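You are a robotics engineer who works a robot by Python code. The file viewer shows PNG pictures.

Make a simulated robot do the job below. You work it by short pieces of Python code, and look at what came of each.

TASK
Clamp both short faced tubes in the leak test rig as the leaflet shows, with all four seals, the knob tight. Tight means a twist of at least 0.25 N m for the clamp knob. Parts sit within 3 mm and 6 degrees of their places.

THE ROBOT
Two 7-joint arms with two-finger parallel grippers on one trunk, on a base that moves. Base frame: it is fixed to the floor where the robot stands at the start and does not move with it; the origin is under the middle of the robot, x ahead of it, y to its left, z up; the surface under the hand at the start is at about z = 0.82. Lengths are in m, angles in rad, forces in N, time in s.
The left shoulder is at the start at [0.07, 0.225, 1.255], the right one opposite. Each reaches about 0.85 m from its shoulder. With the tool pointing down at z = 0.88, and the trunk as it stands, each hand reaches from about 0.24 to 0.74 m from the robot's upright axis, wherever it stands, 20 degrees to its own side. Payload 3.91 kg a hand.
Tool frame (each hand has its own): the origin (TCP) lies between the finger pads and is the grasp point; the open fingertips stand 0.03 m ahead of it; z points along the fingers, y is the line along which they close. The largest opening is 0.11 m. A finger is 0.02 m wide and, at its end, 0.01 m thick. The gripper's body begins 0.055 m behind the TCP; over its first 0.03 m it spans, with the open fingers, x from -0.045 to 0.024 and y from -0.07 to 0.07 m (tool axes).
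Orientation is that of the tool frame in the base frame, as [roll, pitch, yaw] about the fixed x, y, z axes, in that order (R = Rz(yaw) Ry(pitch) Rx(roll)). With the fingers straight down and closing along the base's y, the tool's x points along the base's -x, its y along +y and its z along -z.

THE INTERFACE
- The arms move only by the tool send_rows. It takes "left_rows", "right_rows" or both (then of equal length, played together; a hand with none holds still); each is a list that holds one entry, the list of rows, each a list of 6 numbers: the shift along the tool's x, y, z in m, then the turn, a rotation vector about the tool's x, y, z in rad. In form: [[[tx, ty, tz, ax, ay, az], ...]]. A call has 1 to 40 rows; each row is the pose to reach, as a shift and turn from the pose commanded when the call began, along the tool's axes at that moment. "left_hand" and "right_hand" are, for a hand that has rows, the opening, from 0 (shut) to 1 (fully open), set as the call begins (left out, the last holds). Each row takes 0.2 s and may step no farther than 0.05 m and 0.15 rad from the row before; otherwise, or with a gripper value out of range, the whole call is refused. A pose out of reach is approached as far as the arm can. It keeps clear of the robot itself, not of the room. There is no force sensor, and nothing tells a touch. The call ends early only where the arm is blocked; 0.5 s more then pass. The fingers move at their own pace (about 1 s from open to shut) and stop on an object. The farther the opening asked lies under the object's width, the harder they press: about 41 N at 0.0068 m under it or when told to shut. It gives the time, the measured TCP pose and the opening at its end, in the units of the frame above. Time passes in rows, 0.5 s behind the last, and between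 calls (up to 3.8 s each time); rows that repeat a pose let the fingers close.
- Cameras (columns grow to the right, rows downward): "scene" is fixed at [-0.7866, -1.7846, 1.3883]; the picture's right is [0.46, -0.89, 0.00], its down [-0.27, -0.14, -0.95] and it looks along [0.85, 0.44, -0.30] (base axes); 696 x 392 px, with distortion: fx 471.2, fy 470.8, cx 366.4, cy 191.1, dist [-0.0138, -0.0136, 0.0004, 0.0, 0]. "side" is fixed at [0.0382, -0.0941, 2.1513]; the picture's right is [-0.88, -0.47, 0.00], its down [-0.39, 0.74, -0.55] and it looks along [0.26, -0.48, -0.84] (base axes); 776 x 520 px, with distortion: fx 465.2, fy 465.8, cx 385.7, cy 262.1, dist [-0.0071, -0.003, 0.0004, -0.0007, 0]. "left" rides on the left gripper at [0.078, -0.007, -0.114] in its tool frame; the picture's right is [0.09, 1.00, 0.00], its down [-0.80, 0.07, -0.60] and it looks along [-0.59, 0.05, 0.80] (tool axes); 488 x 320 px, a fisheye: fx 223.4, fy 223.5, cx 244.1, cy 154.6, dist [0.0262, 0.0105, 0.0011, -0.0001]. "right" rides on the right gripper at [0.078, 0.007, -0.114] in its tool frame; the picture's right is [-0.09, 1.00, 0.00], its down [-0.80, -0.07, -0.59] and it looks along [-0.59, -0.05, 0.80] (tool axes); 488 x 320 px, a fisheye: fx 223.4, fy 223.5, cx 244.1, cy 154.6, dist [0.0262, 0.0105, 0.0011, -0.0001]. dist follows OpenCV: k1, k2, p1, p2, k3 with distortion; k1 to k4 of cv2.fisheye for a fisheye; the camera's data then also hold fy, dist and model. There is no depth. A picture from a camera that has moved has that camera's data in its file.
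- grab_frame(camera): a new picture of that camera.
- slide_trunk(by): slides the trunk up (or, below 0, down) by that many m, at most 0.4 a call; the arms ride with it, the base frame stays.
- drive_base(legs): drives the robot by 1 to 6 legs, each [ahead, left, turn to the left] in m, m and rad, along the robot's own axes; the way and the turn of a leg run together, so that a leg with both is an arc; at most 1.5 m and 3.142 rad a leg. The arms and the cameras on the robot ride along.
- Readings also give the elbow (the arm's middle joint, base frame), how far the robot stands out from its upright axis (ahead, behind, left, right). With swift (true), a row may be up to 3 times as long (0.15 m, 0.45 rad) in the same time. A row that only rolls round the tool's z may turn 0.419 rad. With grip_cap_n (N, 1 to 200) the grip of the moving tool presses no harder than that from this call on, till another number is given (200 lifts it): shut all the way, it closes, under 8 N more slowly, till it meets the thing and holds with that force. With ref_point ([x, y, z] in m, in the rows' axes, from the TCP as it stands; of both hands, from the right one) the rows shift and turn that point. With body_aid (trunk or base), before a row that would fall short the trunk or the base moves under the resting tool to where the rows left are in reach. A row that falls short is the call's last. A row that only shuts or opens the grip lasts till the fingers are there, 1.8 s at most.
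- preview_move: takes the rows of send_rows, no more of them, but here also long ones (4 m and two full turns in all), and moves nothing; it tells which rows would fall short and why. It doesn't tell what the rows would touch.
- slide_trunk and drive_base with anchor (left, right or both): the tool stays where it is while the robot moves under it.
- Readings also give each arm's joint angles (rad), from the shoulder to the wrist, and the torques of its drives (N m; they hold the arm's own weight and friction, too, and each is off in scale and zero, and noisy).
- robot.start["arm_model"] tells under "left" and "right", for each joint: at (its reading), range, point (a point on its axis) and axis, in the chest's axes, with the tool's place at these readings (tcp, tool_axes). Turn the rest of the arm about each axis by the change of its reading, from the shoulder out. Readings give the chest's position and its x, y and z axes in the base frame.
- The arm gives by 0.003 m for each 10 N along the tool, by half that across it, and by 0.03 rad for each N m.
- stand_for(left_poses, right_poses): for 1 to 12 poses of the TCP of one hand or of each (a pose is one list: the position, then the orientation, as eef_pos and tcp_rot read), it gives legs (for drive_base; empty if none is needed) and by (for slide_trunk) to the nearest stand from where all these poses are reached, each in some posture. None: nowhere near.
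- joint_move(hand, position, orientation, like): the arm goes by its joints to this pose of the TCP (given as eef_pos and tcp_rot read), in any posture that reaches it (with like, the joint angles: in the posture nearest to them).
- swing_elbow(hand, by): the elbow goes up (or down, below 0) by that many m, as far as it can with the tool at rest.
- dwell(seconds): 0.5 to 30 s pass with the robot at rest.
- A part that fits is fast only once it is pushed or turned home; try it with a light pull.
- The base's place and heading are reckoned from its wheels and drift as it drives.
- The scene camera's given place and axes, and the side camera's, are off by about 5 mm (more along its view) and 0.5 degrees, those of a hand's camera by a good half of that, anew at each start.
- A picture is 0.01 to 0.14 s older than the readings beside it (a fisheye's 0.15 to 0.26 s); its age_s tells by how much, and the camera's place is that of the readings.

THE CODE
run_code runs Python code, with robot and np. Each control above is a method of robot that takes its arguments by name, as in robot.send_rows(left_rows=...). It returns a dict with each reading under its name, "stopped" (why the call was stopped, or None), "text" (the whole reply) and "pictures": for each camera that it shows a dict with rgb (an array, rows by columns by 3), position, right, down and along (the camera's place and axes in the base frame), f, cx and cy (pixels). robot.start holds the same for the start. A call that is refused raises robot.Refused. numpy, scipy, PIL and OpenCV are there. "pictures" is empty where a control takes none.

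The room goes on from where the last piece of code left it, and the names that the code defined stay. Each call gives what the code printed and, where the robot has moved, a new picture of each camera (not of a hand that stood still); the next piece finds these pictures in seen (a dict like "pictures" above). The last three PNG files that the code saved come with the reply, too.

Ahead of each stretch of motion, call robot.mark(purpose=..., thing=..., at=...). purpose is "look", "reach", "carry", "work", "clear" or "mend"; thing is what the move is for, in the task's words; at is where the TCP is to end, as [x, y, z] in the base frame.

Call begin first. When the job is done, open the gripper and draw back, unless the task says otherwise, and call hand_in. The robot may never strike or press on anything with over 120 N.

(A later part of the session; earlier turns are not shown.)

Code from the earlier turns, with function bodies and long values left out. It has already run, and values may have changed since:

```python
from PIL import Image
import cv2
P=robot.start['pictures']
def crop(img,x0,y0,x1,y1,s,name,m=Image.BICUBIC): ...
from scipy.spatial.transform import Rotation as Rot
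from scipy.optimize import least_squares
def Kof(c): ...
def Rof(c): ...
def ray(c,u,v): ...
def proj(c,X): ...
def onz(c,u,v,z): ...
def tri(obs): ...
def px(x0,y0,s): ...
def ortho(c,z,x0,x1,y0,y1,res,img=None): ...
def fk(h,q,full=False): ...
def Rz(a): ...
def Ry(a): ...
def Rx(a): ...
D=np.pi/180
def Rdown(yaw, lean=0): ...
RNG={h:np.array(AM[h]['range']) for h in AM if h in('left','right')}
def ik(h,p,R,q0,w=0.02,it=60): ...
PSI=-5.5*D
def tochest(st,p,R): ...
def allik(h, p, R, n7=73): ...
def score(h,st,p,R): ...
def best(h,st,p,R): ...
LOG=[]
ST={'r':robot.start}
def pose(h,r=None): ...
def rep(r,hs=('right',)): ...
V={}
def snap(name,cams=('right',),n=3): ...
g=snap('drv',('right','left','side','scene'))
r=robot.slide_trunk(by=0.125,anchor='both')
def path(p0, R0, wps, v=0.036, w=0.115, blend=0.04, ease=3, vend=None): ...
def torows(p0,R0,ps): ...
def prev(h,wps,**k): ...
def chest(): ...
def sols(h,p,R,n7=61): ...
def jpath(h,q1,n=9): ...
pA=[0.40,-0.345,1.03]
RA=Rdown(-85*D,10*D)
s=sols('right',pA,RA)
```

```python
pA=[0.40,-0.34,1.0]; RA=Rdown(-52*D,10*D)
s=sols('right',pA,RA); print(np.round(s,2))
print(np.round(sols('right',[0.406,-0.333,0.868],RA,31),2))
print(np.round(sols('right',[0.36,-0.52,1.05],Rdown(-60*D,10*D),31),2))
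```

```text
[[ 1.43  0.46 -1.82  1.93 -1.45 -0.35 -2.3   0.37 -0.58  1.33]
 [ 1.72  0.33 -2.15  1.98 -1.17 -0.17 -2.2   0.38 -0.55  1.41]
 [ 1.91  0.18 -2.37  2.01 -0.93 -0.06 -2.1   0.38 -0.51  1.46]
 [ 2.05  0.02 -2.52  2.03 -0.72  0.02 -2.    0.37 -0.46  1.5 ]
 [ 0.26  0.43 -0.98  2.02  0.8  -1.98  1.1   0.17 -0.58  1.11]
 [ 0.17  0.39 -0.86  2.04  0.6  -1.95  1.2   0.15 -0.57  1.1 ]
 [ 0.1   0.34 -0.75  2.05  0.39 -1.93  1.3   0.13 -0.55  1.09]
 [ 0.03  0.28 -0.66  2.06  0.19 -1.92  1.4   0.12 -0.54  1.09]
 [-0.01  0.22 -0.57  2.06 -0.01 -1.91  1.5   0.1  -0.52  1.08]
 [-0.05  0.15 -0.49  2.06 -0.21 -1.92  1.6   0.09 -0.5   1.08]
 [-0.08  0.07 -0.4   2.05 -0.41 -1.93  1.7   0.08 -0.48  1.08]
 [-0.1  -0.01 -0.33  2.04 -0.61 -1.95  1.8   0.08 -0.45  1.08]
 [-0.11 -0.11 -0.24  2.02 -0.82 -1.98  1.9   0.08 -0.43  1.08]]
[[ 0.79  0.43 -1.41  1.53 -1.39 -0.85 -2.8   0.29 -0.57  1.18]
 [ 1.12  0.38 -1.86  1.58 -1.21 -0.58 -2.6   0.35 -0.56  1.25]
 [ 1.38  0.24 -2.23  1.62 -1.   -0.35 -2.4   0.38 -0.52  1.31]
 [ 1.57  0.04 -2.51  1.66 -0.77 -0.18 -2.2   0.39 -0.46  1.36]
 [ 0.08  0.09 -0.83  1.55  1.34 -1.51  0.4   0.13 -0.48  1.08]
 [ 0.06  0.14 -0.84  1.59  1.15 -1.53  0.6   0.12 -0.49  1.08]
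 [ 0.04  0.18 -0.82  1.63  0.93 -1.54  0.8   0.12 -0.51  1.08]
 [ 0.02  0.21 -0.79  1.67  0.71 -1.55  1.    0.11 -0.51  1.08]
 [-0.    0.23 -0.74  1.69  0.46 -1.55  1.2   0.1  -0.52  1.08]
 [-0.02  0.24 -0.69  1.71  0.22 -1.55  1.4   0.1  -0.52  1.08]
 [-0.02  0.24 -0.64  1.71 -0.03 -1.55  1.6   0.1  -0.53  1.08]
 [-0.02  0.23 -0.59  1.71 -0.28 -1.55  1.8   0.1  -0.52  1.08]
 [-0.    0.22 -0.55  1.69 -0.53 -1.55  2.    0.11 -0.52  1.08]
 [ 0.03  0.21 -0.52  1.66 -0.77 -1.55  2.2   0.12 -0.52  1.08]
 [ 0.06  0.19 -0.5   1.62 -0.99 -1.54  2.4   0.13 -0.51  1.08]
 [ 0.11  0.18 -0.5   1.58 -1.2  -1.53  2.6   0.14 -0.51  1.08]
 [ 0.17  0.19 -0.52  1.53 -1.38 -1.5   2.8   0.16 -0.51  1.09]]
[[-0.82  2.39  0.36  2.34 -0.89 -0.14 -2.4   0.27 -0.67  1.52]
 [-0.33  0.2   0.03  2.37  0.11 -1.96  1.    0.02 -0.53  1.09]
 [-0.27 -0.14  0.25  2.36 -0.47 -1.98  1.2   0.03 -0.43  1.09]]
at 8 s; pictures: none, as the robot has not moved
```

```python
def nat(h,p,R,dz=0,n7=61):
    s=sols(h,np.array(p)-[0,0,dz],R,n7)
    if not len(s): return None
    s=s[(s[:,9]<chest()[0][2]-0.12)]
    if not len(s): return None
    lo,hi=RNG[h].T.copy(); lo[3]=0.35
    m=np.minimum(s[:,:7]-lo,hi-s[:,:7])
    i=(m.min(1)-0.02*np.abs(s[:,4])).argmax(); return round(m[i].min(),2),np.round(s[i,:7],2)
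tests={
'blk1':([0.406,-0.333,0.868],Rdown(-52*D,10*D)),
'blk1up':([0.40,-0.34,1.03],Rdown(-52*D,10*D)),
'mid':([0.33,-0.52,1.0],Rdown(-70*D,10*D)),
'mid2':([0.36,-0.55,1.06],Rdown(0,0)),
'spL':([0.279,-0.70,0.885],Rdown(PSI-90*D,10*D)),
'spLu':([0.279,-0.70,1.0],Rdown(PSI-90*D,10*D)),
'spR':([0.27,-0.805,0.885],Rdown(PSI+90*D,10*D)),
'spRu':([0.27,-0.805,1.08],Rdown(PSI+90*D,10*D)),
'tubeL':([0.279,-0.706,1.06],Rdown(PSI-90*D)),
'tubeR':([0.27,-0.80,1.06],Rdown(PSI+90*D)),
'stud':([0.274,-0.752,1.08],Rdown(PSI)),
'bar':([0.495,-0.30,0.87],Rdown(PSI+90*D)),
'red2':([0.554,-0.365,0.87],Rdown(PSI)),
'knob':([0.573,-0.251,0.88],Rdown(PSI)),
'tubeAup':([0.466,-0.42,1.06],Rdown(PSI))}
for dz in (0,0.04,0.06):
    print(dz)
    for k,(p,R) in tests.items(): print('  ',k,nat('right',p,R,dz))
    print('  left',nat('left',[0.551,-0.425,0.935],Rdown(-40*D,55*D),dz))
print(ST['r']['trunk travel left (down, up)'])
```

```text
0
   blk1 (np.float64(0.46), array([-0.02,  0.24, -0.64,  1.71, -0.03, -1.55,  1.6 ]))
   blk1up None
   mid (np.float64(0.18), array([-0.43, -0.11,  0.25,  2.33, -0.58, -1.82,  1.5 ]))
   mid2 None
   spL (np.float64(0.4), array([-0.32, -0.01,  0.82,  1.85, -1.01, -1.46,  1.9 ]))
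   spLu (np.float64(0.2), array([-0.29, -0.12,  0.75,  2.21, -0.08, -1.81,  1.  ]))
   spR (np.float64(0.25), array([ 0.11,  0.07,  1.18,  1.5 ,  0.06, -1.75, -2.7 ]))
   spRu None
   tubeL None
   tubeR None
   stud None
   bar (np.float64(0.39), array([ 0.34, -0.01, -0.31,  1.19, -1.07, -1.47, -0.1 ]))
   red2 (np.float64(0.44), array([ 0.46,  0.04, -0.21,  1.03, -0.94, -1.41,  1.2 ]))
   knob (np.float64(0.3), array([ 0.75, -0.1 , -0.54,  0.65, -0.96, -1.21,  1.5 ]))
   tubeAup None
  left (np.float64(0.48), array([ 0.81,  0.08, -1.59,  1.2 ,  0.04, -0.56,  1.1 ]))
0.04
   blk1 (np.float64(0.61), array([ 0.12,  0.28, -0.66,  1.53, -0.74, -1.4 ,  2.3 ]))
   blk1up (np.float64(0.12), array([-0.02,  0.23, -0.58,  2.04,  0.  , -1.88,  1.5 ]))
   mid (np.float64(0.29), array([-0.43, -0.1 ,  0.29,  2.22, -0.79, -1.72,  1.7 ]))
   mid2 (np.float64(0.02), array([-0.24, -0.08,  0.3 ,  2.24, -0.01, -1.99, -0.3 ]))
   spL (np.float64(0.56), array([-0.43,  0.16,  0.64,  1.74, -0.88, -1.29,  2.  ]))
   spLu (np.float64(0.32), array([-0.37, -0.07,  0.65,  2.12,  0.14, -1.69,  0.9 ]))
   spR (np.float64(0.37), array([ 0.12,  0.08,  1.22,  1.37, -0.08, -1.64, -2.6 ]))
   spRu None
   tubeL (np.float64(0.01), array([-0.06, -0.16,  0.94,  2.17, -0.09, -2.  ,  0.8 ]))
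   tubeR (np.float64(0.01), array([ 0.01,  0.08,  1.05,  1.92,  0.09, -2.  , -2.6 ]))
   stud None
   bar (np.float64(0.46), array([ 0.4 ,  0.06, -0.49,  1.07, -0.95, -1.28, -0.1 ]))
   red2 (np.float64(0.5), array([ 0.55,  0.11, -0.43,  0.85, -0.92, -1.18,  1.3 ]))
   knob (np.float64(0.26), array([ 0.67, -0.14, -0.48,  0.61, -0.57, -1.22,  1.1 ]))
   tubeAup (np.float64(0.01), array([ 0.08,  0.01, -0.13,  1.92,  0.03, -2.  ,  0.2 ]))
  left (np.float64(0.42), array([ 0.72,  0.02, -1.55,  1.04,  0.1 , -0.46,  1.  ]))
0.06
   blk1 (np.float64(0.67), array([ 0.15,  0.3 , -0.74,  1.46, -0.68, -1.33,  2.3 ]))
   blk1up (np.float64(0.18), array([-0.03,  0.24, -0.59,  2.  ,  0.02, -1.83,  1.5 ]))
   mid (np.float64(0.35), array([-0.43, -0.04,  0.27,  2.16, -0.84, -1.66,  1.8 ]))
   mid2 (np.float64(0.08), array([-0.26, -0.09,  0.3 ,  2.2 , -0.01, -1.93, -0.3 ]))
   spL (np.float64(0.62), array([-0.45,  0.22,  0.56,  1.68, -0.79, -1.22,  2.  ]))
   spLu (np.float64(0.37), array([-0.4 , -0.02,  0.54,  2.06,  0.47, -1.64,  0.7 ]))
   spR (np.float64(0.48), array([ 0.09,  0.22,  1.3 ,  1.16, -0.98, -1.53, -1.8 ]))
   spRu None
   tubeL (np.float64(0.07), array([-0.09, -0.18,  0.94,  2.13, -0.09, -1.94,  0.8 ]))
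   tubeR (np.float64(0.07), array([ 0.  ,  0.06,  1.05,  1.88,  0.08, -1.94, -2.6 ]))
   stud None
   bar (np.float64(0.52), array([ 1.13,  0.13, -1.99,  0.98, -0.94, -0.12,  1.  ]))
   red2 (np.float64(0.47), array([ 0.52,  0.08, -0.39,  0.82, -0.73, -1.19,  1.1 ]))
   knob (np.float64(0.21), array([ 0.64, -0.2 , -0.42,  0.56, -0.27, -1.21,  0.8 ]))
   tubeAup (np.float64(0.07), array([ 0.05,  0.01, -0.13,  1.89,  0.03, -1.94,  0.2 ]))
  left (np.float64(0.38), array([ 0.7 , -0.02, -1.57,  0.94,  0.12, -0.4 ,  1.  ]))
[-0.875, 0.065]
at 8 s; pictures: none, as the robot has not moved
```

```python
def up(h,p,R,dz=0,n7=91):
    s=sols(h,np.array(p)-[0,0,dz],R,n7)
    if not len(s): return None
    s=s[(s[:,2]<-1.3)&(s[:,5]>-1.1)&(s[:,1]<1.57)]
    if not len(s): return None
    lo,hi=RNG[h].T.copy(); lo[3]=0.35
    m=np.minimum(s[:,:7]-lo,hi-s[:,:7])
    i=(m[:,:6].min(1)).argmax(); return float(round(m[i,:6].min(),2)),np.round(s[i],2)
for dz in (0,-0.06):
    print(dz)
    for k,(p,R) in tests.items(): print('  ',k,up('right',p,R,dz) or ('turned',up('right',p,Rz(1.5)@R,dz)))
print(np.round(sols('right',*tests['stud']),2))
print(np.round(sols('right',*tests['tubeL']),2))
```

```text
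0
   blk1 (0.4, array([ 1.3 ,  0.29, -2.11,  1.61, -1.07, -0.42, -2.47,  0.37, -0.54,  1.29]))
   blk1up (0.34, array([ 1.9 ,  0.29, -2.23,  2.05, -1.09, -0.06, -2.13,  0.37, -0.53,  1.46]))
   mid (0.22, array([ 1.78,  1.07, -2.32,  2.29, -1.2 , -0.41, -2.33,  0.25, -0.72,  1.4 ]))
   mid2 (0.0, array([ 1.27,  1.38, -1.45,  2.22, -1.46, -0.15,  2.4 ,  0.17, -0.76,  1.36]))
   spL ('turned', None)
   spLu ('turned', None)
   spR ('turned', (0.53, array([ 0.86,  1.5 , -1.67,  1.42, -0.94,  0.08, -1.47,  0.12, -0.76,  1.35])))
   spRu ('turned', None)
   tubeL ('turned', None)
   tubeR ('turned', None)
   stud ('turned', None)
   bar (0.46, array([ 1.35,  0.18, -2.11,  1.23, -0.96, -0.03,  1.2 ,  0.38, -0.5 ,  1.3 ]))
   red2 (0.49, array([ 1.33,  0.24, -2.08,  1.02, -0.96,  0.07,  2.53,  0.38, -0.52,  1.3 ]))
   knob (0.24, array([ 1.29, -0.16, -2.16,  0.62, -1.01,  0.24,  2.6 ,  0.37, -0.4 ,  1.28]))
   tubeAup (0.31, array([ 1.96,  0.64, -2.25,  1.91, -1.06,  0.15,  2.87,  0.33, -0.63,  1.46]))
-0.06
   blk1 (0.33, array([ 1.48,  0.31, -2.13,  1.78, -1.14, -0.32, -2.33,  0.38, -0.54,  1.34]))
   blk1up (0.3, array([ 2.16,  0.26, -2.26,  2.14, -1.01,  0.14, -2.07,  0.34, -0.53,  1.53]))
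   mid (0.1, array([ 1.96,  1.13, -2.25,  2.41, -1.36, -0.25, -2.27,  0.23, -0.73,  1.42]))
   mid2 ('turned', None)
   spL ('turned', None)
   spLu ('turned', None)
   spR ('turned', None)
   spRu ('turned', None)
   tubeL ('turned', None)
   tubeR ('turned', None)
   stud ('turned', None)
   bar (0.41, array([ 1.47,  0.25, -2.05,  1.4 , -1.05, -0.02,  1.27,  0.38, -0.52,  1.34]))
   red2 (0.41, array([ 1.46,  0.32, -2.05,  1.21, -1.05,  0.07,  2.6 ,  0.38, -0.54,  1.33]))
   knob (0.35, array([ 1.43, -0.05, -2.07,  0.86, -1.1 ,  0.2 ,  2.67,  0.39, -0.43,  1.33]))
   tubeAup (0.28, array([ 2.06,  0.69, -2.16,  1.95, -1.19,  0.25,  2.87,  0.31, -0.64,  1.48]))
[[ 0.8   2.03 -1.19  2.07 -1.12  0.12  1.8   0.01 -0.74  1.46]
 [ 0.35  2.16 -0.97  2.1  -0.84  0.22  1.9   0.05 -0.72  1.53]
 [ 0.07  2.3  -0.89  2.12 -0.58  0.29  2.    0.09 -0.7   1.57]
 [-0.15  2.43 -0.87  2.13 -0.33  0.32  2.1   0.14 -0.67  1.59]
 [ 2.81  0.59  2.26  2.14 -0.08  0.34  2.2   0.18 -0.64  1.6 ]
 [-0.33  2.56 -0.88  2.14 -0.08  0.34  2.2   0.18 -0.64  1.6 ]
 [ 2.64  0.47  2.22  2.14  0.16  0.34  2.3   0.23 -0.62  1.6 ]
 [ 2.46  0.36  2.16  2.13  0.4   0.32  2.4   0.27 -0.59  1.58]
 [ 2.28  0.25  2.09  2.12  0.65  0.27  2.5   0.32 -0.56  1.56]
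 [ 2.07  0.15  1.98  2.09  0.92  0.2   2.6   0.35 -0.53  1.51]
 [ 1.8   0.07  1.83  2.06  1.22  0.07  2.7   0.38 -0.51  1.44]]
[[ 0.98  1.94 -1.34  2.17 -1.18 -0.01 -2.8   0.02 -0.75  1.43]
 [ 0.33  2.08 -0.93  2.2  -0.86  0.1  -2.7   0.06 -0.74  1.51]
 [-0.01  2.25 -0.79  2.22 -0.58  0.17 -2.6   0.11 -0.71  1.56]
 [ 2.9   0.72  2.38  2.23 -0.31  0.21 -2.5   0.16 -0.67  1.58]
 [-0.24  2.42 -0.76  2.23 -0.31  0.21 -2.5   0.16 -0.67  1.58]
 [ 2.71  0.55  2.37  2.23 -0.05  0.22 -2.4   0.21 -0.64  1.6 ]
 [ 2.53  0.4   2.32  2.23  0.22  0.21 -2.3   0.26 -0.6   1.59]
 [ 2.34  0.25  2.25  2.22  0.48  0.19 -2.2   0.31 -0.55  1.57]
 [ 2.14  0.11  2.14  2.2   0.76  0.13 -2.1   0.35 -0.51  1.53]
 [ 1.89 -0.02  1.99  2.18  1.06  0.04 -2.    0.38 -0.48  1.46]
 [ 1.52 -0.13  1.73  2.13  1.46 -0.13 -1.9   0.39 -0.45  1.36]]
at 8 s; pictures: none, as the robot has not moved
```

```python
r=robot.slide_trunk(by=0.06,anchor='both'); rep(r,('left','right'))
pA=[0.40,-0.345,1.04]; RA=Rdown(-52*D,10*D)
m,qA=nat('right',pA,RA); print(m,qA)
jpath('right',qA,11)
```

```text
t 9.9 stopped None chest [0.025, -0.245, 1.4367] base [0.0223, -0.2447, 0.0]
left [0.5111, -0.0227, 1.21] [3.14, -0.001, -3.138] gap 0.1101 
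  q [2.211, 0.661, -2.33, 1.81, -1.134, 0.4, 2.616] tq [13.98, -3.36, 4.58, -3.4, 0.03, 0.11, -0.31] el [0.2962, 0.1526, 1.5749]
right [0.4194, -0.6959, 1.2033] [3.141, -0.002, -3.141] gap 0.1102 
  q [-0.243, 2.035, -0.002, 1.894, -1.168, 0.342, 2.023] tq [9.5, 12.74, 6.7, -1.81, -0.21, -0.02, -0.03] el [0.1429, -0.7362, 1.5615]
0.15 [-0.03  0.23 -0.57  2.03 -0.01 -1.86  1.5 ]
0.0 tcp [ 0.4147 -0.694   1.2041] z [ 0. -0. -1.] el [ 0.14 -0.74  1.56] w5 [ 0.4  -0.67  1.46]
0.1 tcp [ 0.4349 -0.6911  1.1569] z [ 0.16  0.02 -0.99] el [ 0.13 -0.76  1.51] w5 [ 0.39 -0.69  1.42]
0.2 tcp [ 0.4547 -0.6779  1.1159] z [ 0.31  0.02 -0.95] el [ 0.12 -0.77  1.46] w5 [ 0.38 -0.69  1.37]
0.3 tcp [ 0.4721 -0.6567  1.0822] z [ 0.43  0.   -0.9 ] el [ 0.11 -0.77  1.41] w5 [ 0.36 -0.68  1.32]
0.4 tcp [ 0.4847 -0.6294  1.0557] z [ 0.52 -0.04 -0.85] el [ 0.1  -0.76  1.35] w5 [ 0.35 -0.66  1.28]
0.5 tcp [ 0.4907 -0.5969  1.0358] z [ 0.57 -0.11 -0.82] el [ 0.09 -0.74  1.3 ] w5 [ 0.35 -0.62  1.24]
0.6 tcp [ 0.4889 -0.5589  1.0216] z [ 0.56 -0.17 -0.81] el [ 0.09 -0.71  1.26] w5 [ 0.34 -0.58  1.21]
0.7 tcp [ 0.4788 -0.5147  1.0135] z [ 0.51 -0.22 -0.83] el [ 0.09 -0.67  1.22] w5 [ 0.33 -0.53  1.19]
0.8 tcp [ 0.4604 -0.4637  1.0127] z [ 0.41 -0.24 -0.88] el [ 0.09 -0.63  1.18] w5 [ 0.33 -0.47  1.18]
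0.9 tcp [ 0.4344 -0.4062  1.0218] z [ 0.28 -0.21 -0.94] el [ 0.09 -0.58  1.16] w5 [ 0.33 -0.42  1.19]
1.0 tcp [ 0.4019 -0.3442  1.0437] z [ 0.11 -0.14 -0.98] el [ 0.1  -0.53  1.14] w5 [ 0.32 -0.36  1.21]
at 10 s; pictures: scene, side
```

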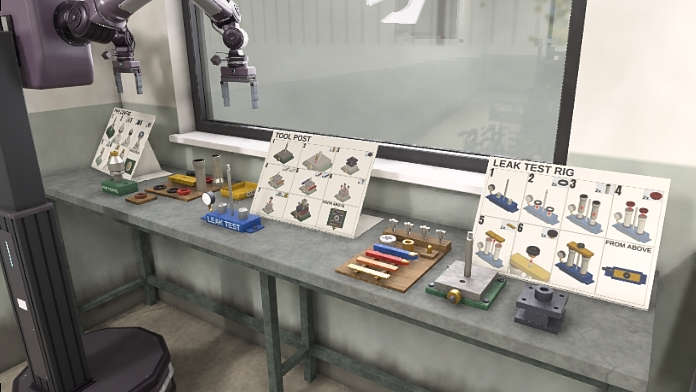

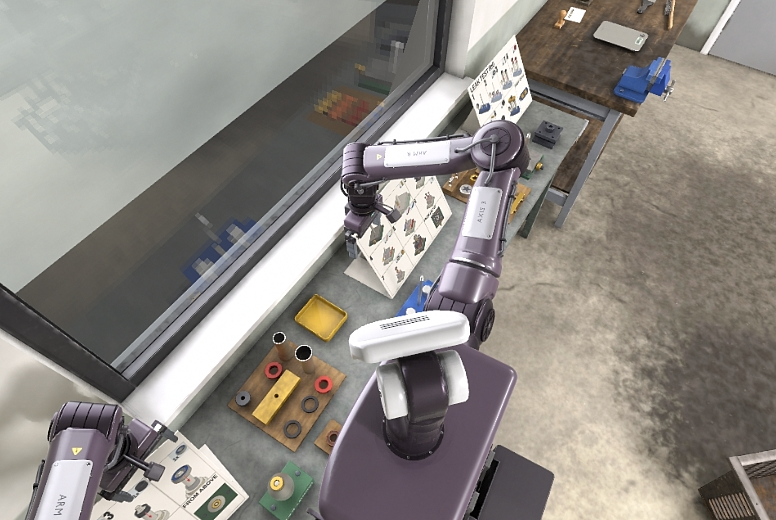

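```python
OB=np.array([np.array([0.361,-0.746,0.833])*(1-t)+t*np.array([0.5145,-0.75,1.093]) for t in np.linspace(0,1,20)])
OT=np.array([[0.466,-0.42,0.954],[0.551,-0.425,0.954],[0.274,-0.752,1.022]])
def jclear(h,q1,q0=None):
    c,Rc=chest(); q0=np.array(ST['r'][h+'_joint angles']) if q0 is None else q0; d1=d2=9
    F=np.array([[x,y,0.03] for x in(-.01,.01) for y in(-.065,.065)])
    for t in np.linspace(0,1,41):
        p,R=fk(h,q0+(np.array(q1)-q0)*t); X=(Rc@(p[:,None]+R@F.T)).T+c
        d1=min(d1,np.linalg.norm(X[:,None]-OB,axis=2).min()); d2=min(d2,np.linalg.norm(X[:,None]-OT,axis=2).min()-0.02)
    return round(d1,3),round(d2,3)
for p,yaw,l in [([0.40,-0.345,1.04],-52,10),([0.39,-0.33,1.07],-45,14),([0.38,-0.31,1.08],-40,15),([0.36,-0.31,1.07],-40,15),([0.35,-0.30,1.07],-45,12)]:
    o=nat('right',p,Rdown(yaw*D,l*D))
    print(p,o,jclear('right',o[1]) if o else None)
    if o:
        for q in sols('right',p,Rdown(yaw*D,l*D))[:,:7]:
            if q[5]<-1.5 and abs(q[4])<0.7: print('     ',np.round(q,2),jclear('right',q))
```

```text
[0.4, -0.345, 1.04] (np.float64(0.15), array([-0.03,  0.23, -0.57,  2.03, -0.01, -1.86,  1.5 ])) (np.float64(0.024), np.float64(0.031))
      [ 0.12  0.37 -0.82  2.01  0.56 -1.88  1.2 ] (np.float64(0.012), np.float64(0.035))
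      [ 0.06  0.33 -0.73  2.02  0.37 -1.87  1.3 ] (np.float64(0.016), np.float64(0.032))
      [ 0.01  0.28 -0.65  2.03  0.18 -1.86  1.4 ] (np.float64(0.02), np.float64(0.03))
      [-0.03  0.23 -0.57  2.03 -0.01 -1.86  1.5 ] (np.float64(0.024), np.float64(0.03))
      [-0.07  0.17 -0.49  2.02 -0.19 -1.86  1.6 ] (np.float64(0.027), np.float64(0.025))
      [-0.09  0.11 -0.42  2.02 -0.38 -1.87  1.7 ] (np.float64(0.032), np.float64(0.016))
      [-0.1   0.04 -0.34  2.01 -0.57 -1.89  1.8 ] (np.float64(0.036), np.float64(0.007))
[0.39, -0.33, 1.07] (np.float64(0.08), array([ 0.03,  0.29, -0.69,  2.11, -0.  , -1.92,  1.5 ])) (np.float64(0.028), np.float64(0.043))
      [ 0.27  0.45 -1.03  2.09  0.63 -1.96  1.2 ] (np.float64(0.013), np.float64(0.058))
      [ 0.18  0.41 -0.9   2.1   0.41 -1.94  1.3 ] (np.float64(0.017), np.float64(0.05))
      [ 0.1   0.36 -0.79  2.1   0.2  -1.93  1.4 ] (np.float64(0.023), np.float64(0.045))
      [ 0.03  0.29 -0.69  2.11 -0.   -1.92  1.5 ] (np.float64(0.028), np.float64(0.043))
      [-0.02  0.22 -0.6   2.1  -0.21 -1.93  1.6 ] (np.float64(0.032), np.float64(0.029))
      [-0.06  0.14 -0.51  2.1  -0.42 -1.94  1.7 ] (np.float64(0.038), np.float64(0.015))
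      [-0.09  0.04 -0.42  2.08 -0.64 -1.96  1.8 ] (np.float64(0.044), np.float64(0.002))
[0.38, -0.31, 1.08] (np.float64(0.06), array([ 0.07,  0.29, -0.77,  2.13, -0.02, -1.95,  1.5 ])) (np.float64(0.03), np.float64(0.037))
      [ 0.35  0.45 -1.13  2.11  0.64 -1.99  1.2 ] (np.float64(0.015), np.float64(0.061))
      [ 0.24  0.41 -1.    2.12  0.42 -1.96  1.3 ] (np.float64(0.019), np.float64(0.051))
      [ 0.14  0.36 -0.88  2.13  0.2  -1.95  1.4 ] (np.float64(0.024), np.float64(0.045))
      [ 0.07  0.29 -0.77  2.13 -0.02 -1.95  1.5 ] (np.float64(0.03), np.float64(0.036))
      [ 0.01  0.22 -0.67  2.13 -0.23 -1.95  1.6 ] (np.float64(0.035), np.float64(0.019))
      [-0.05  0.13 -0.58  2.12 -0.45 -1.97  1.7 ] (np.float64(0.042), np.float64(0.003))
      [-0.09  0.03 -0.48  2.1  -0.67 -1.99  1.8 ] (np.float64(0.048), np.float64(-0.002))
[0.36, -0.31, 1.07] (np.float64(0.08), array([ 0.08,  0.38, -0.88,  2.16,  0.1 , -1.92,  1.5 ])) (np.float64(0.031), np.float64(0.027))
      [ 0.28  0.47 -1.13  2.14  0.54 -1.95  1.3 ] (np.float64(0.019), np.float64(0.051))
      [ 0.17  0.43 -1.    2.15  0.32 -1.93  1.4 ] (np.float64(0.024), np.float64(0.046))
      [ 0.08  0.38 -0.88  2.16  0.1  -1.92  1.5 ] (np.float64(0.03), np.float64(0.028))
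      [ 0.01  0.31 -0.77  2.16 -0.11 -1.92  1.6 ] (np.float64(0.036), np.float64(0.012))
      [-0.06  0.23 -0.67  2.15 -0.33 -1.93  1.7 ] (np.float64(0.043), np.float64(-0.0))
      [-0.11  0.14 -0.57  2.14 -0.56 -1.95  1.8 ] (np.float64(0.05), np.float64(-0.001))
[0.35, -0.3, 1.07] (np.float64(0.05), array([ 0.02,  0.3 , -0.82,  2.15,  0.03, -1.96,  1.6 ])) (np.float64(0.033), np.float64(0.015))
      [ 0.21  0.41 -1.06  2.14  0.47 -1.98  1.4 ] (np.float64(0.021), np.float64(0.046))
      [ 0.11  0.36 -0.93  2.15  0.25 -1.96  1.5 ] (np.float64(0.027), np.float64(0.035))
      [ 0.02  0.3  -0.82  2.15  0.03 -1.96  1.6 ] (np.float64(0.033), np.float64(0.017))
      [-0.05  0.23 -0.71  2.15 -0.19 -1.96  1.7 ] (np.float64(0.04), np.float64(0.001))
      [-0.11  0.14 -0.62  2.14 -0.42 -1.97  1.8 ] (np.float64(0.046), np.float64(-0.001))
      [-0.16  0.04 -0.52  2.13 -0.64 -2.    1.9 ] (np.float64(0.054), np.float64(0.0))
at 10 s; pictures: none, as the robot has not moved
```

```python
def go(h,wps,grip=None,hold=0,pre=0,check=True,extra={},**k):
    p0,R0=pose(h); ps=[(p0,R0)]*pre+path(p0,R0,wps,**k); ps+= [ps[-1]]*hold
    rows=torows(p0,R0,ps)
    if check:
        t=robot.preview_move(**{h+'_rows':[rows]})['text']
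        if 'short' in t and 'would fall' in t:
            print('NOT MOVED:',t); return None
    kw={h+'_rows':[rows]}; kw.update(extra)
    if grip is not None: kw[h+'_hand']=float(grip)
    r=robot.send_rows(**kw); rep(r,(h,))
    p,R=pose(h); print('  rows',len(rows),'err mm',np.round((p-ps[-1][0])*1000,1),'deg',np.round(Rot.from_matrix(R@ps[-1][1].T).as_rotvec()/D,2))
    return r
p0,R0=pose('right'); print(robot.preview_move(right_rows=[torows(p0,R0,path(p0,R0,[([0.39,-0.59,1.2],Rdown(0))]))])['text'])
r=go('right',[([0.39,-0.59,1.2],Rdown(0))],grip=0.064/0.11,ease=2)
pA=[0.40,-0.335,1.05]; RA=Rdown(-50*D,12*D)
for q in sols('right',pA,RA)[:,:7]:
    if q[5]<-1.5 and abs(q[4])<0.7: print('     ',np.round(q,2),jclear('right',q))
snap('w1',('right',))
```

```text
every row is in reach
t 12.0 stopped None chest [0.0247, -0.2445, 1.4367] base [0.0223, -0.2447, 0.0]
right [0.3867, -0.5892, 1.2004] [3.141, -0.004, -3.141] gap 0.0634 
  q [-0.314, 2.054, 0.187, 2.211, -1.162, 0.271, 2.389] tq [8.01, 9.77, 6.27, -1.42, -0.05, -0.1, 0.01] el [0.1536, -0.7301, 1.5668]
  rows 5 err mm [-3.3  0.8  0.4] deg [0.03 0.23 0.03]
      [ 0.21  0.41 -0.94  2.01  0.62 -1.92  1.2 ] (np.float64(0.119), np.float64(0.065))
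      [ 0.13  0.37 -0.83  2.03  0.43 -1.9   1.3 ] (np.float64(0.118), np.float64(0.062))
      [ 0.07  0.32 -0.74  2.03  0.24 -1.89  1.4 ] (np.float64(0.116), np.float64(0.06))
      [ 0.02  0.27 -0.65  2.04  0.04 -1.88  1.5 ] (np.float64(0.115), np.float64(0.058))
      [-0.02  0.21 -0.57  2.04 -0.15 -1.88  1.6 ] (np.float64(0.114), np.float64(0.056))
      [-0.05  0.14 -0.49  2.03 -0.34 -1.89  1.7 ] (np.float64(0.112), np.float64(0.05))
      [-0.07  0.07 -0.41  2.02 -0.54 -1.91  1.8 ] (np.float64(0.11), np.float64(0.042))
at 12 s; pictures: scene, right, side
```

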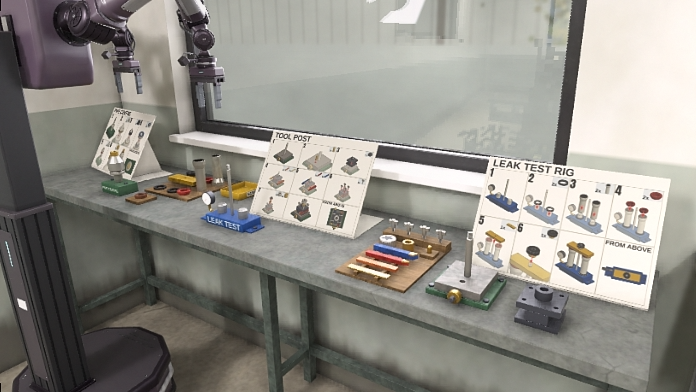

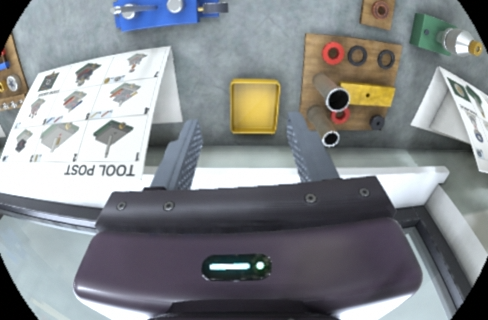

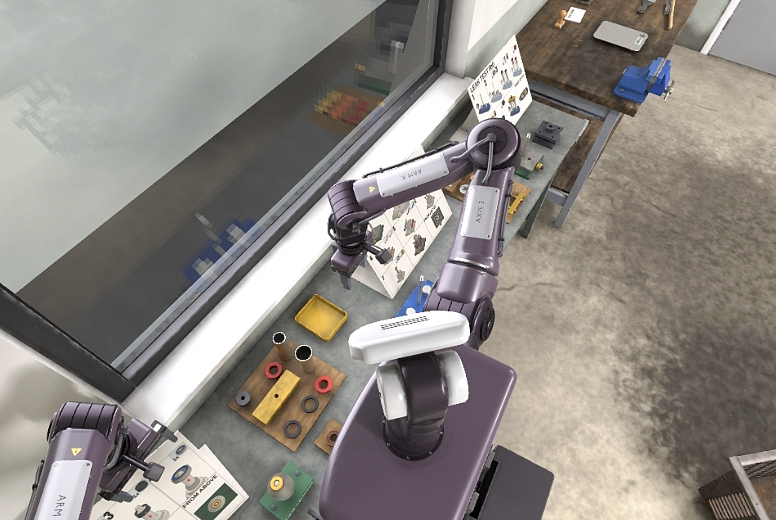

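```python
r=robot.joint_move(hand='right',position=pA,orientation=Rot.from_matrix(RA).as_euler('xyz').tolist(),like=[0.02,0.27,-0.65,2.04,0.04,-1.88,1.5]); rep(r)
snap('b1a',('right',))
def show(name,s=2.5,box=None,fn='a.png',pts=None):
    c=V[name] if isinstance(name,str) else name
    x0,y0,x1,y1=box or (0,0,c['rgb'].shape[1],c['rgb'].shape[0])
    im=np.array(Image.fromarray(c['rgb'][y0:y1,x0:x1]).resize((int((x1-x0)*s),int((y1-y0)*s)),Image.BICUBIC))
    if pts is not None:
        for u,v in proj(c,pts):
            cv2.circle(im,(int(round((u-x0+.5)*s-.5)),int(round((v-y0+.5)*s-.5))),1,(0,255,0),-1)
    Image.fromarray(im).save(fn)
show('b1a_right',3)
```

```text
t 16.9 stopped None chest [0.0241, -0.2419, 1.439] base [0.0223, -0.2447, 0.0]
right [0.3991, -0.3347, 1.0495] [-3.137, 0.211, 2.268] gap 0.0634 
  q [0.014, 0.276, -0.663, 2.042, 0.044, -1.878, 1.513] tq [6.44, -1.23, 1.98, 8.57, 0.15, -0.02, -0.04] el [0.113, -0.5373, 1.1488]
at 17 s; pictures: scene, right, side, a.png
```

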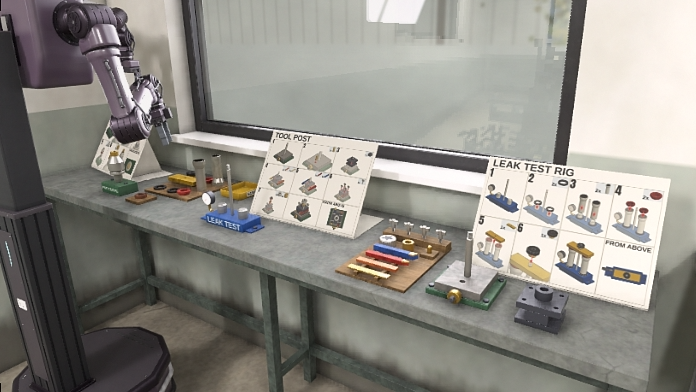

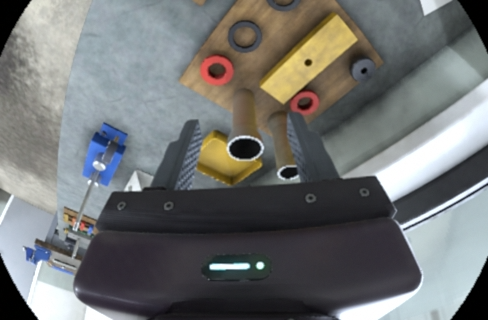

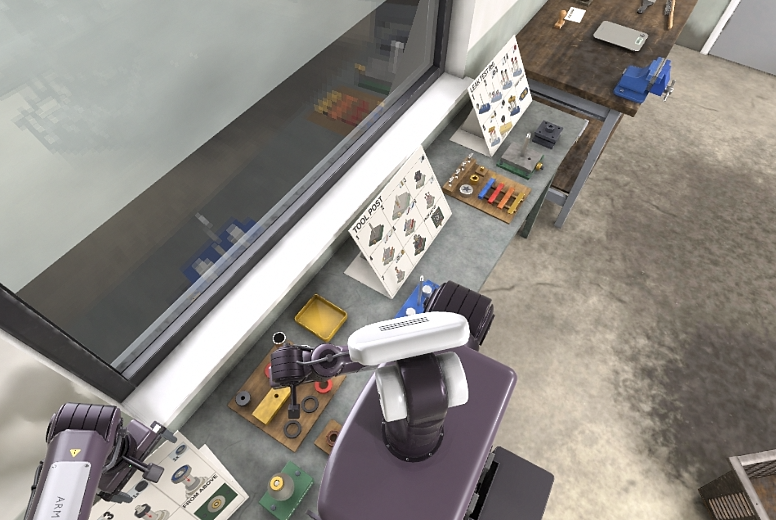

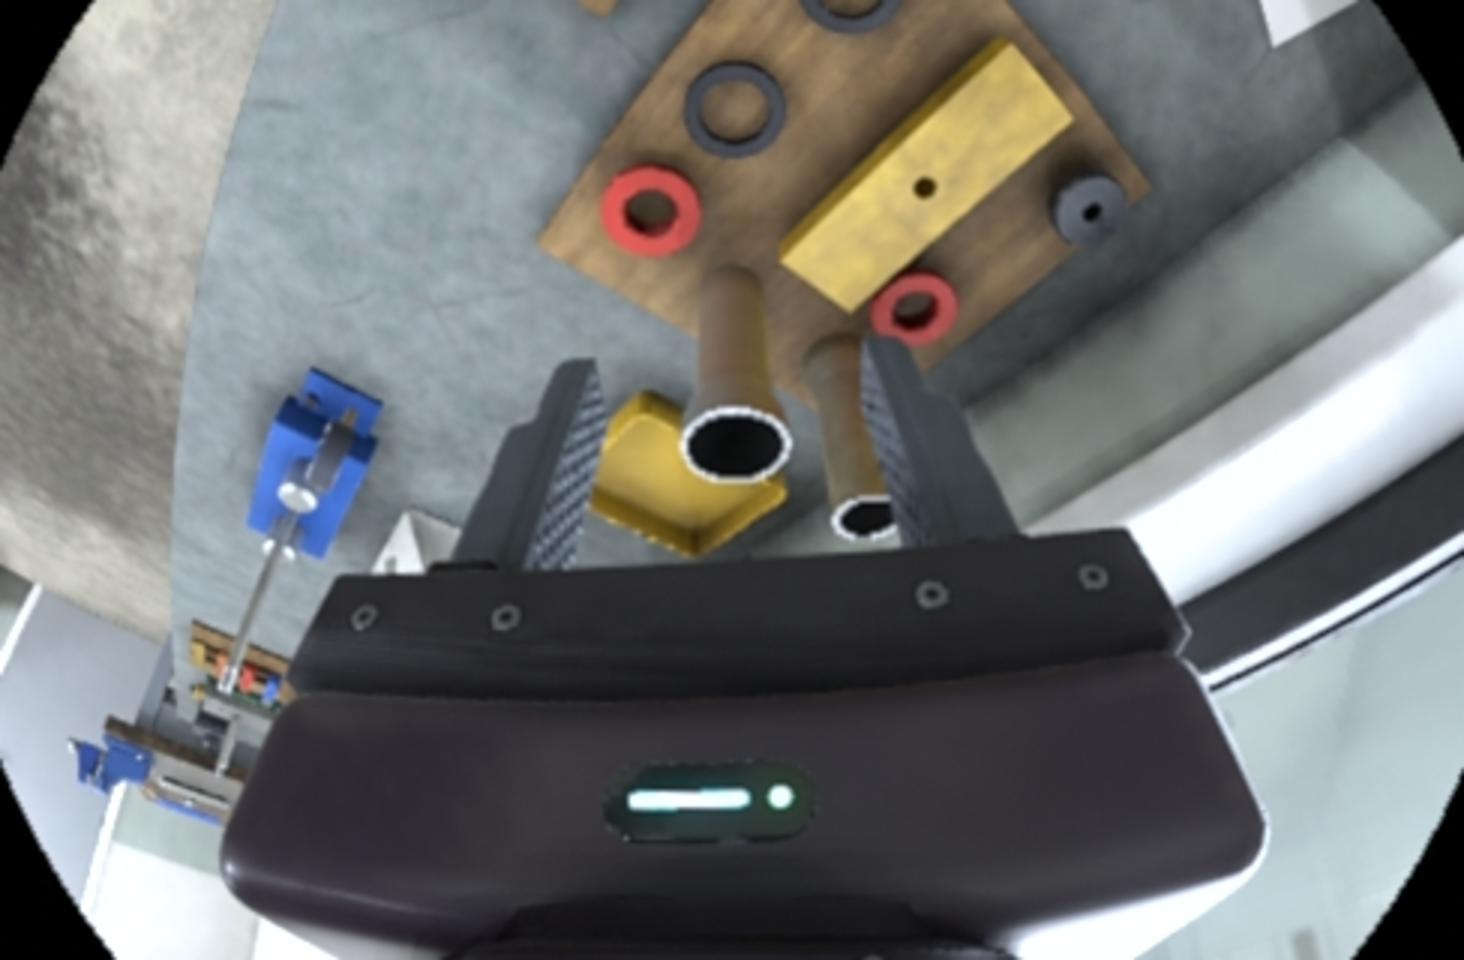

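```python
from scipy.ndimage import map_coordinates
for h in ('right','left'):
    c=dict(P[h]); c['tp'],c['tR']=pose(h,robot.start); c['cam']=h; V['start_'+h]=c
for k,c in V.items():
    if c['cam'] in('left','right'):
        print(k,c['tR'].T@(c['position']-c['tp']),np.round((Rof(c)@c['tR']).ravel(),4))
show('w1_right',7,(290,0,440,160),'a.png')
show('b1a_right',6,(170,0,400,190),'b.png')
show('drv_right',7,(325,0,475,160),'c.png')
```

```text
drv_right [ 0.0789  0.0066 -0.1137] [-0.0893  0.996  -0.0003 -0.8013 -0.0719 -0.5939 -0.5917 -0.0528  0.8045]
drv_left [ 0.0774 -0.008  -0.1145] [ 0.0871  0.9962 -0.0008 -0.802   0.0697 -0.5932 -0.5909  0.0524  0.805 ]
w1_right [ 0.0782  0.0068 -0.1134] [-0.0861  0.9962  0.0001 -0.8011 -0.0691 -0.5946 -0.5924 -0.0513  0.804 ]
b1a_right [ 0.0765  0.0065 -0.1141] [-0.0869  0.9963 -0.0005 -0.8017 -0.0702 -0.5938 -0.5914 -0.0511  0.8047]
start_right [ 0.0781  0.008  -0.1127] [-0.0885  0.9961 -0.0019 -0.8003 -0.0723 -0.5953 -0.5931 -0.0512  0.8035]
start_left [ 0.078  -0.0064 -0.113 ] [ 0.0849  0.9964  0.002  -0.8004  0.0694 -0.5955 -0.5934  0.049   0.8034]
at 17 s; pictures: a.png, b.png, c.png
```

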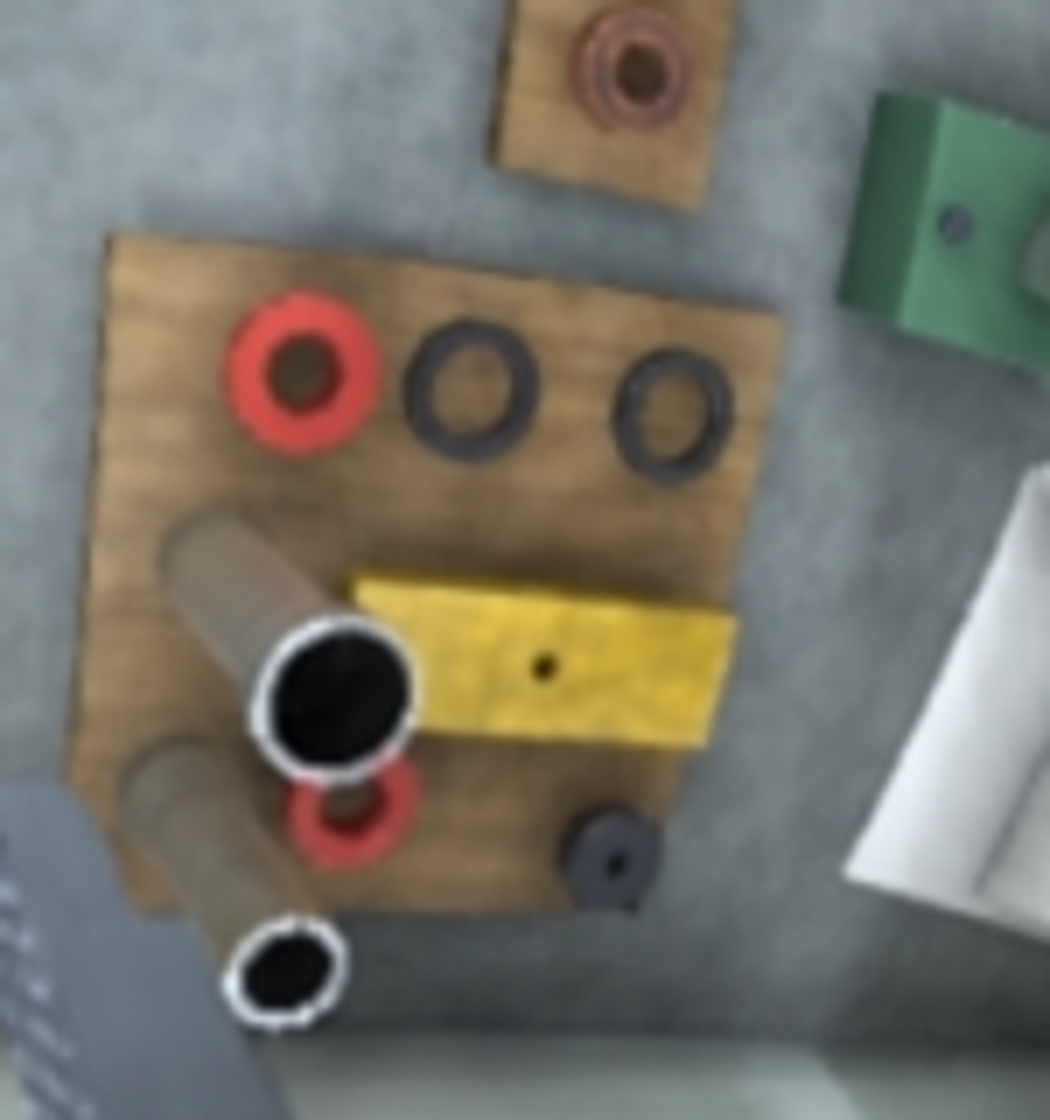

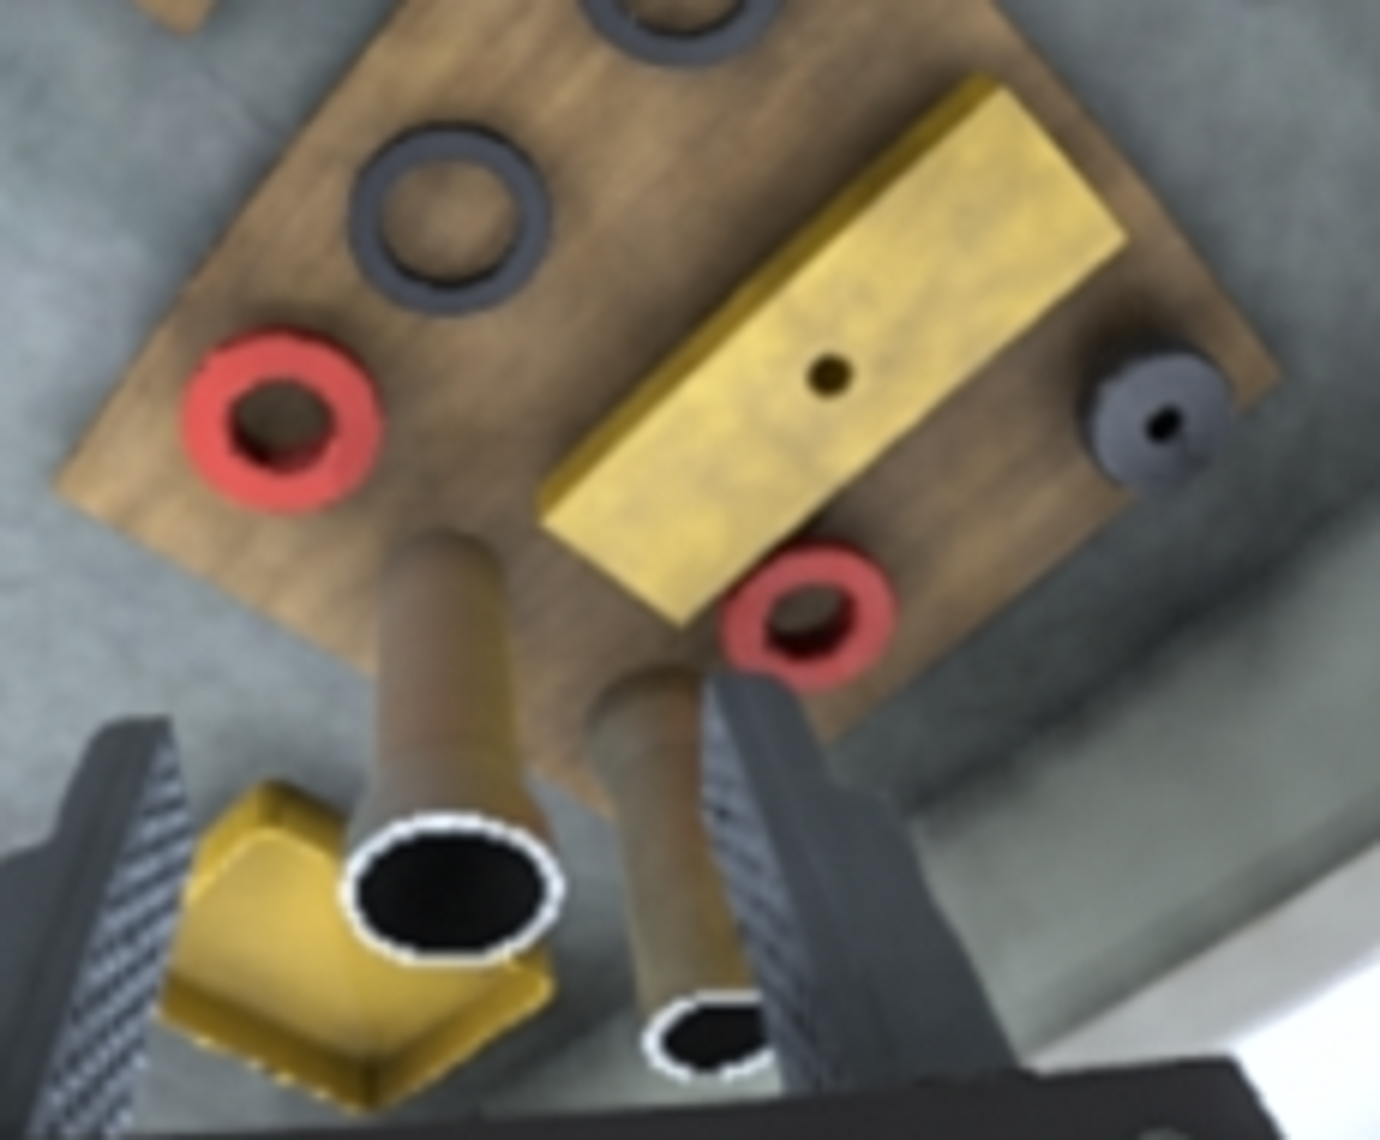

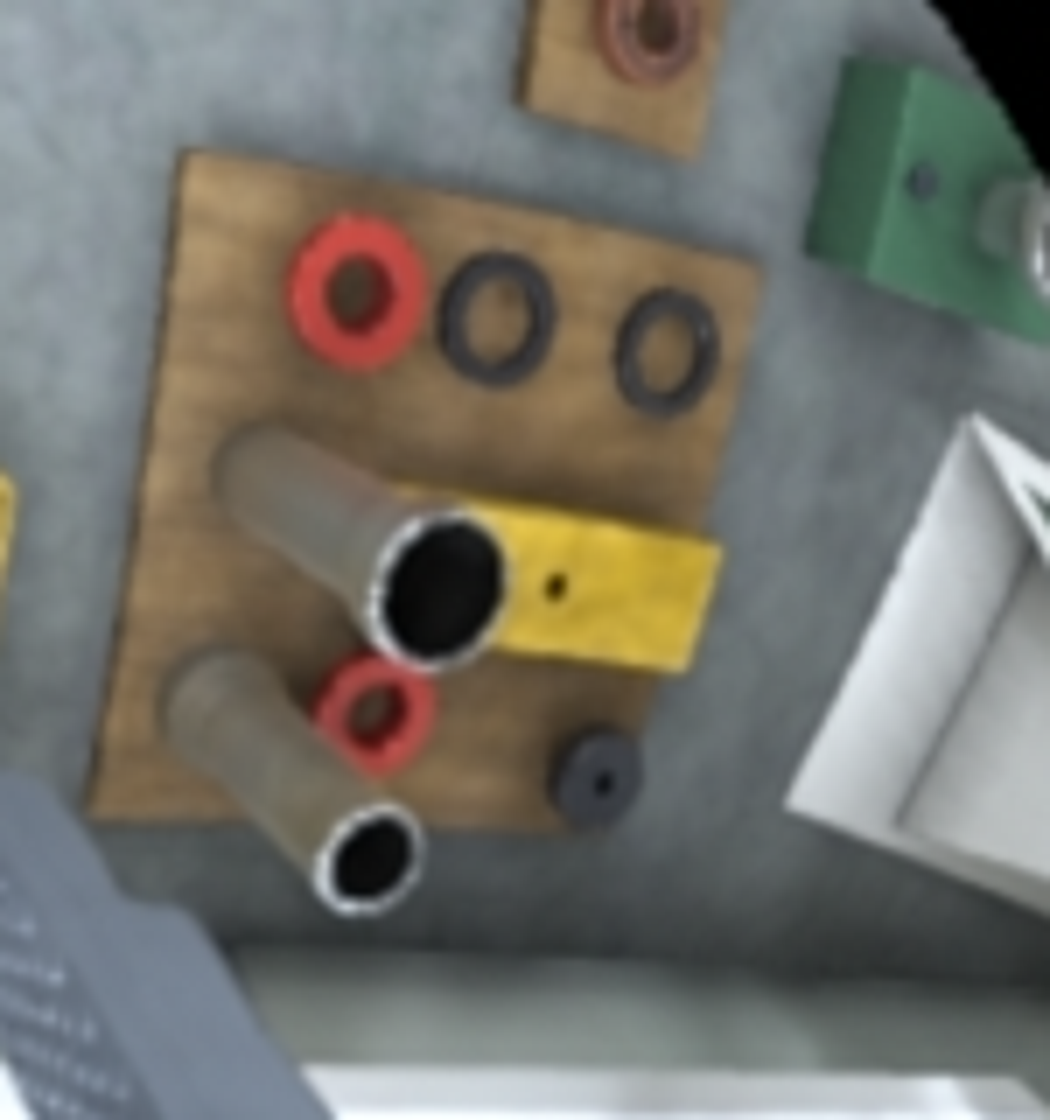

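```python
OBS=[]
def add(view,box0,s,**pts):
    f=px(box0[0],box0[1],s)
    for k,(x,y) in pts.items(): OBS.append((view,k,*f(x,y)))
add('w1_right',(290,0),7,red1=(303,374),blk1=(473,391),blk2=(675,416),hole=(543,667),tA=(336,700),tB=(286,972),knob=(616,863),bar1=(355,578),bar2=(738,619),bar3=(705,748),bd1=(108,233),bd2=(786,319),foot=(845,878),red2=(354,808))
add('b1a_right',(170,0),6,red1=(283,423),blk1=(450,224),hole=(829,374),tA=(452,890),knob=(1163,425),bar1=(540,523),bar2=(1001,86),bar3=(1129,238),bar4=(681,630),bd1=(52,487),bd3=(1284,377),red2=(810,617))
add('drv_right',(325,0),7,red1=(359,293),blk1=(499,319),blk2=(670,353),hole=(556,587),tA=(440,588),tB=(368,859),knob=(603,783),bar2=(723,547),bar3=(686,671),bd1=(183,150),bd2=(765,266),foot=(785,803),red2=(376,713))
add('start_right',(220,0),7,red1=(349,340),blk1=(552,346),blk2=(796,360),hole=(654,634),tA=(307,676),tB=(303,962),red2=(463,784),bar1=(420,548),bar2=(883,567),bar3=(860,716),bar4=(416,706),bd1=(143,215),bd2=(930,250))
add('start_right',(330,40),6,foot=(260,490))
def corr(c,d,e=None):
    # d: mount correction (camera frame: shift, turn); e: per view correction (base frame)
    o=dict(c); R=Rof(c).T
    p=c['position']+R@d[:3]; R=R@Rot.from_rotvec(d[3:]).as_matrix()
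    if e is not None: p=p+e[:3]; R=Rot.from_rotvec(e[3:]).as_matrix()@R
    o['position']=p;o['right'],o['down'],o['along']=R.T; return o
CAL={'right':np.zeros(6),'left':np.zeros(6)}; PT={}; EV={}
def BA(sig=0.35,sv=(0.0005,0.0015),verbose=True,extra=None):
    views=sorted({o[0] for o in OBS}); names=sorted({o[1] for o in OBS})
    names=[n for n in names if sum(o[1]==n for o in OBS)>1]
    X0=np.array([PT[n] if n in PT else tri([(V[o[0]],o[2],o[3]) for o in OBS if o[1]==n])[0] for n in names])
    by={v:([names.index(o[1]) for o in OBS if o[0]==v and o[1] in names],np.array([o[2:4] for o in OBS if o[0]==v and o[1] in names])) for v in views}
    nv=len(views)
    def un(x): return x[:6],x[6:12],x[12:12+6*nv].reshape(nv,6),x[12+6*nv:].reshape(-1,3)
    def f(x,det=False):
        dr,dl,E,X=un(x); res=[dr/np.r_[[.002]*3,[.004]*3],dl/np.r_[[.002]*3,[.004]*3]]; dd={}
        for i,v in enumerate(views):
            cam=V[v]['cam']; c=corr(V[v],{'right':dr,'left':dl}.get(cam,np.zeros(6)),E[i])
            e=proj(c,X[by[v][0]])-by[v][1]; dd[v]=e; res.append(e.ravel()/sig)
            s_=(0.006,0.01) if cam not in CAL else (0.004,0.005) if v.startswith('start') else sv
            res.append(E[i]/np.r_[[s_[0]]*3,[s_[1]]*3])
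        if extra: res.append(extra(dr,dl,dict(zip(names,X))))
        return dd if det else np.concatenate(res)
    s=least_squares(f,np.r_[CAL['right'],CAL['left'],np.zeros(6*nv),X0.ravel()],x_scale=0.001,loss='soft_l1',f_scale=2)
    dr,dl,E,X=un(s.x); CAL['right'],CAL['left']=dr,dl
    sd=np.sqrt(np.diag(np.linalg.inv(s.jac.T@s.jac))); sdr,sdl,_,sX=un(sd)
    for n,x in zip(names,X): PT[n]=x
    for v,e in zip(views,E): EV[v]=e
    if verbose:
        print('cal R',dr*1000,'+-',np.round(sdr*1000,1))
        for v,e in f(s.x,True).items(): print(v,'rms',round(np.sqrt((e**2).mean()),2),'max',round(np.abs(e).max(),2),np.round(EV[v]*1000,1))
        for n,x,q in zip(names,X,sX): print(n,x,np.round(q*1000,1))
BA()
def cam(v): 
    c=V[v]; return corr(c,CAL.get(c['cam'],np.zeros(6)),EV.get(v))
# nominal tool pose from the given camera pose
def mount(h):
    cs=[c for c in V.values() if c['cam']==h]
    return np.mean([c['tR'].T@(c['position']-c['tp']) for c in cs],0),Rot.from_matrix([c['tR'].T@Rof(c).T for c in cs]).mean().as_matrix()
def toolcam(h,v,cal=True):
    t,R=mount(h); c=dict(V[v]); c['position']=t; c['right'],c['down'],c['along']=R.T
    return corr(c,CAL[h]) if cal else c
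def fingerpts(g): return np.array([[x,s*(g/2+y),z] for s in(-1,1) for x in(-.01,0,.01) for y in (0,) for z in(0.03,0.02,0.01,0)]+[[.01,s*(g/2+.01),.03] for s in(-1,1)])
show(toolcam('right','b1a_right'),7,(160,90,330,200),'a.png',fingerpts(0.0634))
show(toolcam('right','w1_right'),7,(160,90,330,200),'b.png',fingerpts(0.0634))
```

```text
cal R [ 0.1148 -0.6514 -0.5393  2.0497  2.0797 -0.6661] +- [1.6 1.9 2.  3.2 2.8 3.2]
b1a_right rms 0.14 max 0.43 [ 0.   0.1  0.   0.1 -0.2  0.3]
drv_right rms 0.14 max 0.36 [-0.2  0.1  0.2  0.7  0.5  0.9]
start_right rms 0.19 max 0.72 [ 0.2  0.6 -0.7 -0.5 -0.8  0.2]
w1_right rms 0.21 max 0.77 [ 0.2 -0.2 -0.2 -0.7 -0.1 -0.9]
bar1 [ 0.4632 -0.3808  0.8543] [1.6 1.5 3.1]
bar2 [ 0.4734 -0.2295  0.8558] [1.7 1.7 3.4]
bar3 [ 0.5238 -0.2321  0.8557] [1.7 1.7 3.4]
bar4 [ 0.5136 -0.3838  0.8569] [1.7 1.5 3.4]
bd1 [ 0.3585 -0.4569  0.8251] [1.9 1.7 2.9]
bd2 [ 0.3722 -0.2095  0.8283] [2.  3.1 4.7]
blk1 [ 0.4047 -0.3354  0.8339] [1.8 1.6 3.1]
blk2 [ 0.4086 -0.257   0.836 ] [1.9 2.6 4.3]
foot [ 0.5985 -0.1138  0.8229] [3.2 4.6 5.8]
hole [ 0.4937 -0.3062  0.8545] [1.6 1.5 3.1]
knob [ 0.5728 -0.2575  0.853 ] [1.8 1.6 3.3]
red1 [ 0.3991 -0.3986  0.8421] [1.7 1.6 2.9]
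red2 [ 0.55   -0.3655  0.8411] [1.5 1.5 3.2]
tA [ 0.4653 -0.4232  0.9466] [1.4 1.4 2.5]
tB [ 0.5506 -0.4277  0.9459] [1.7 1.6 3.2]
at 17 s; pictures: a.png, b.png
```

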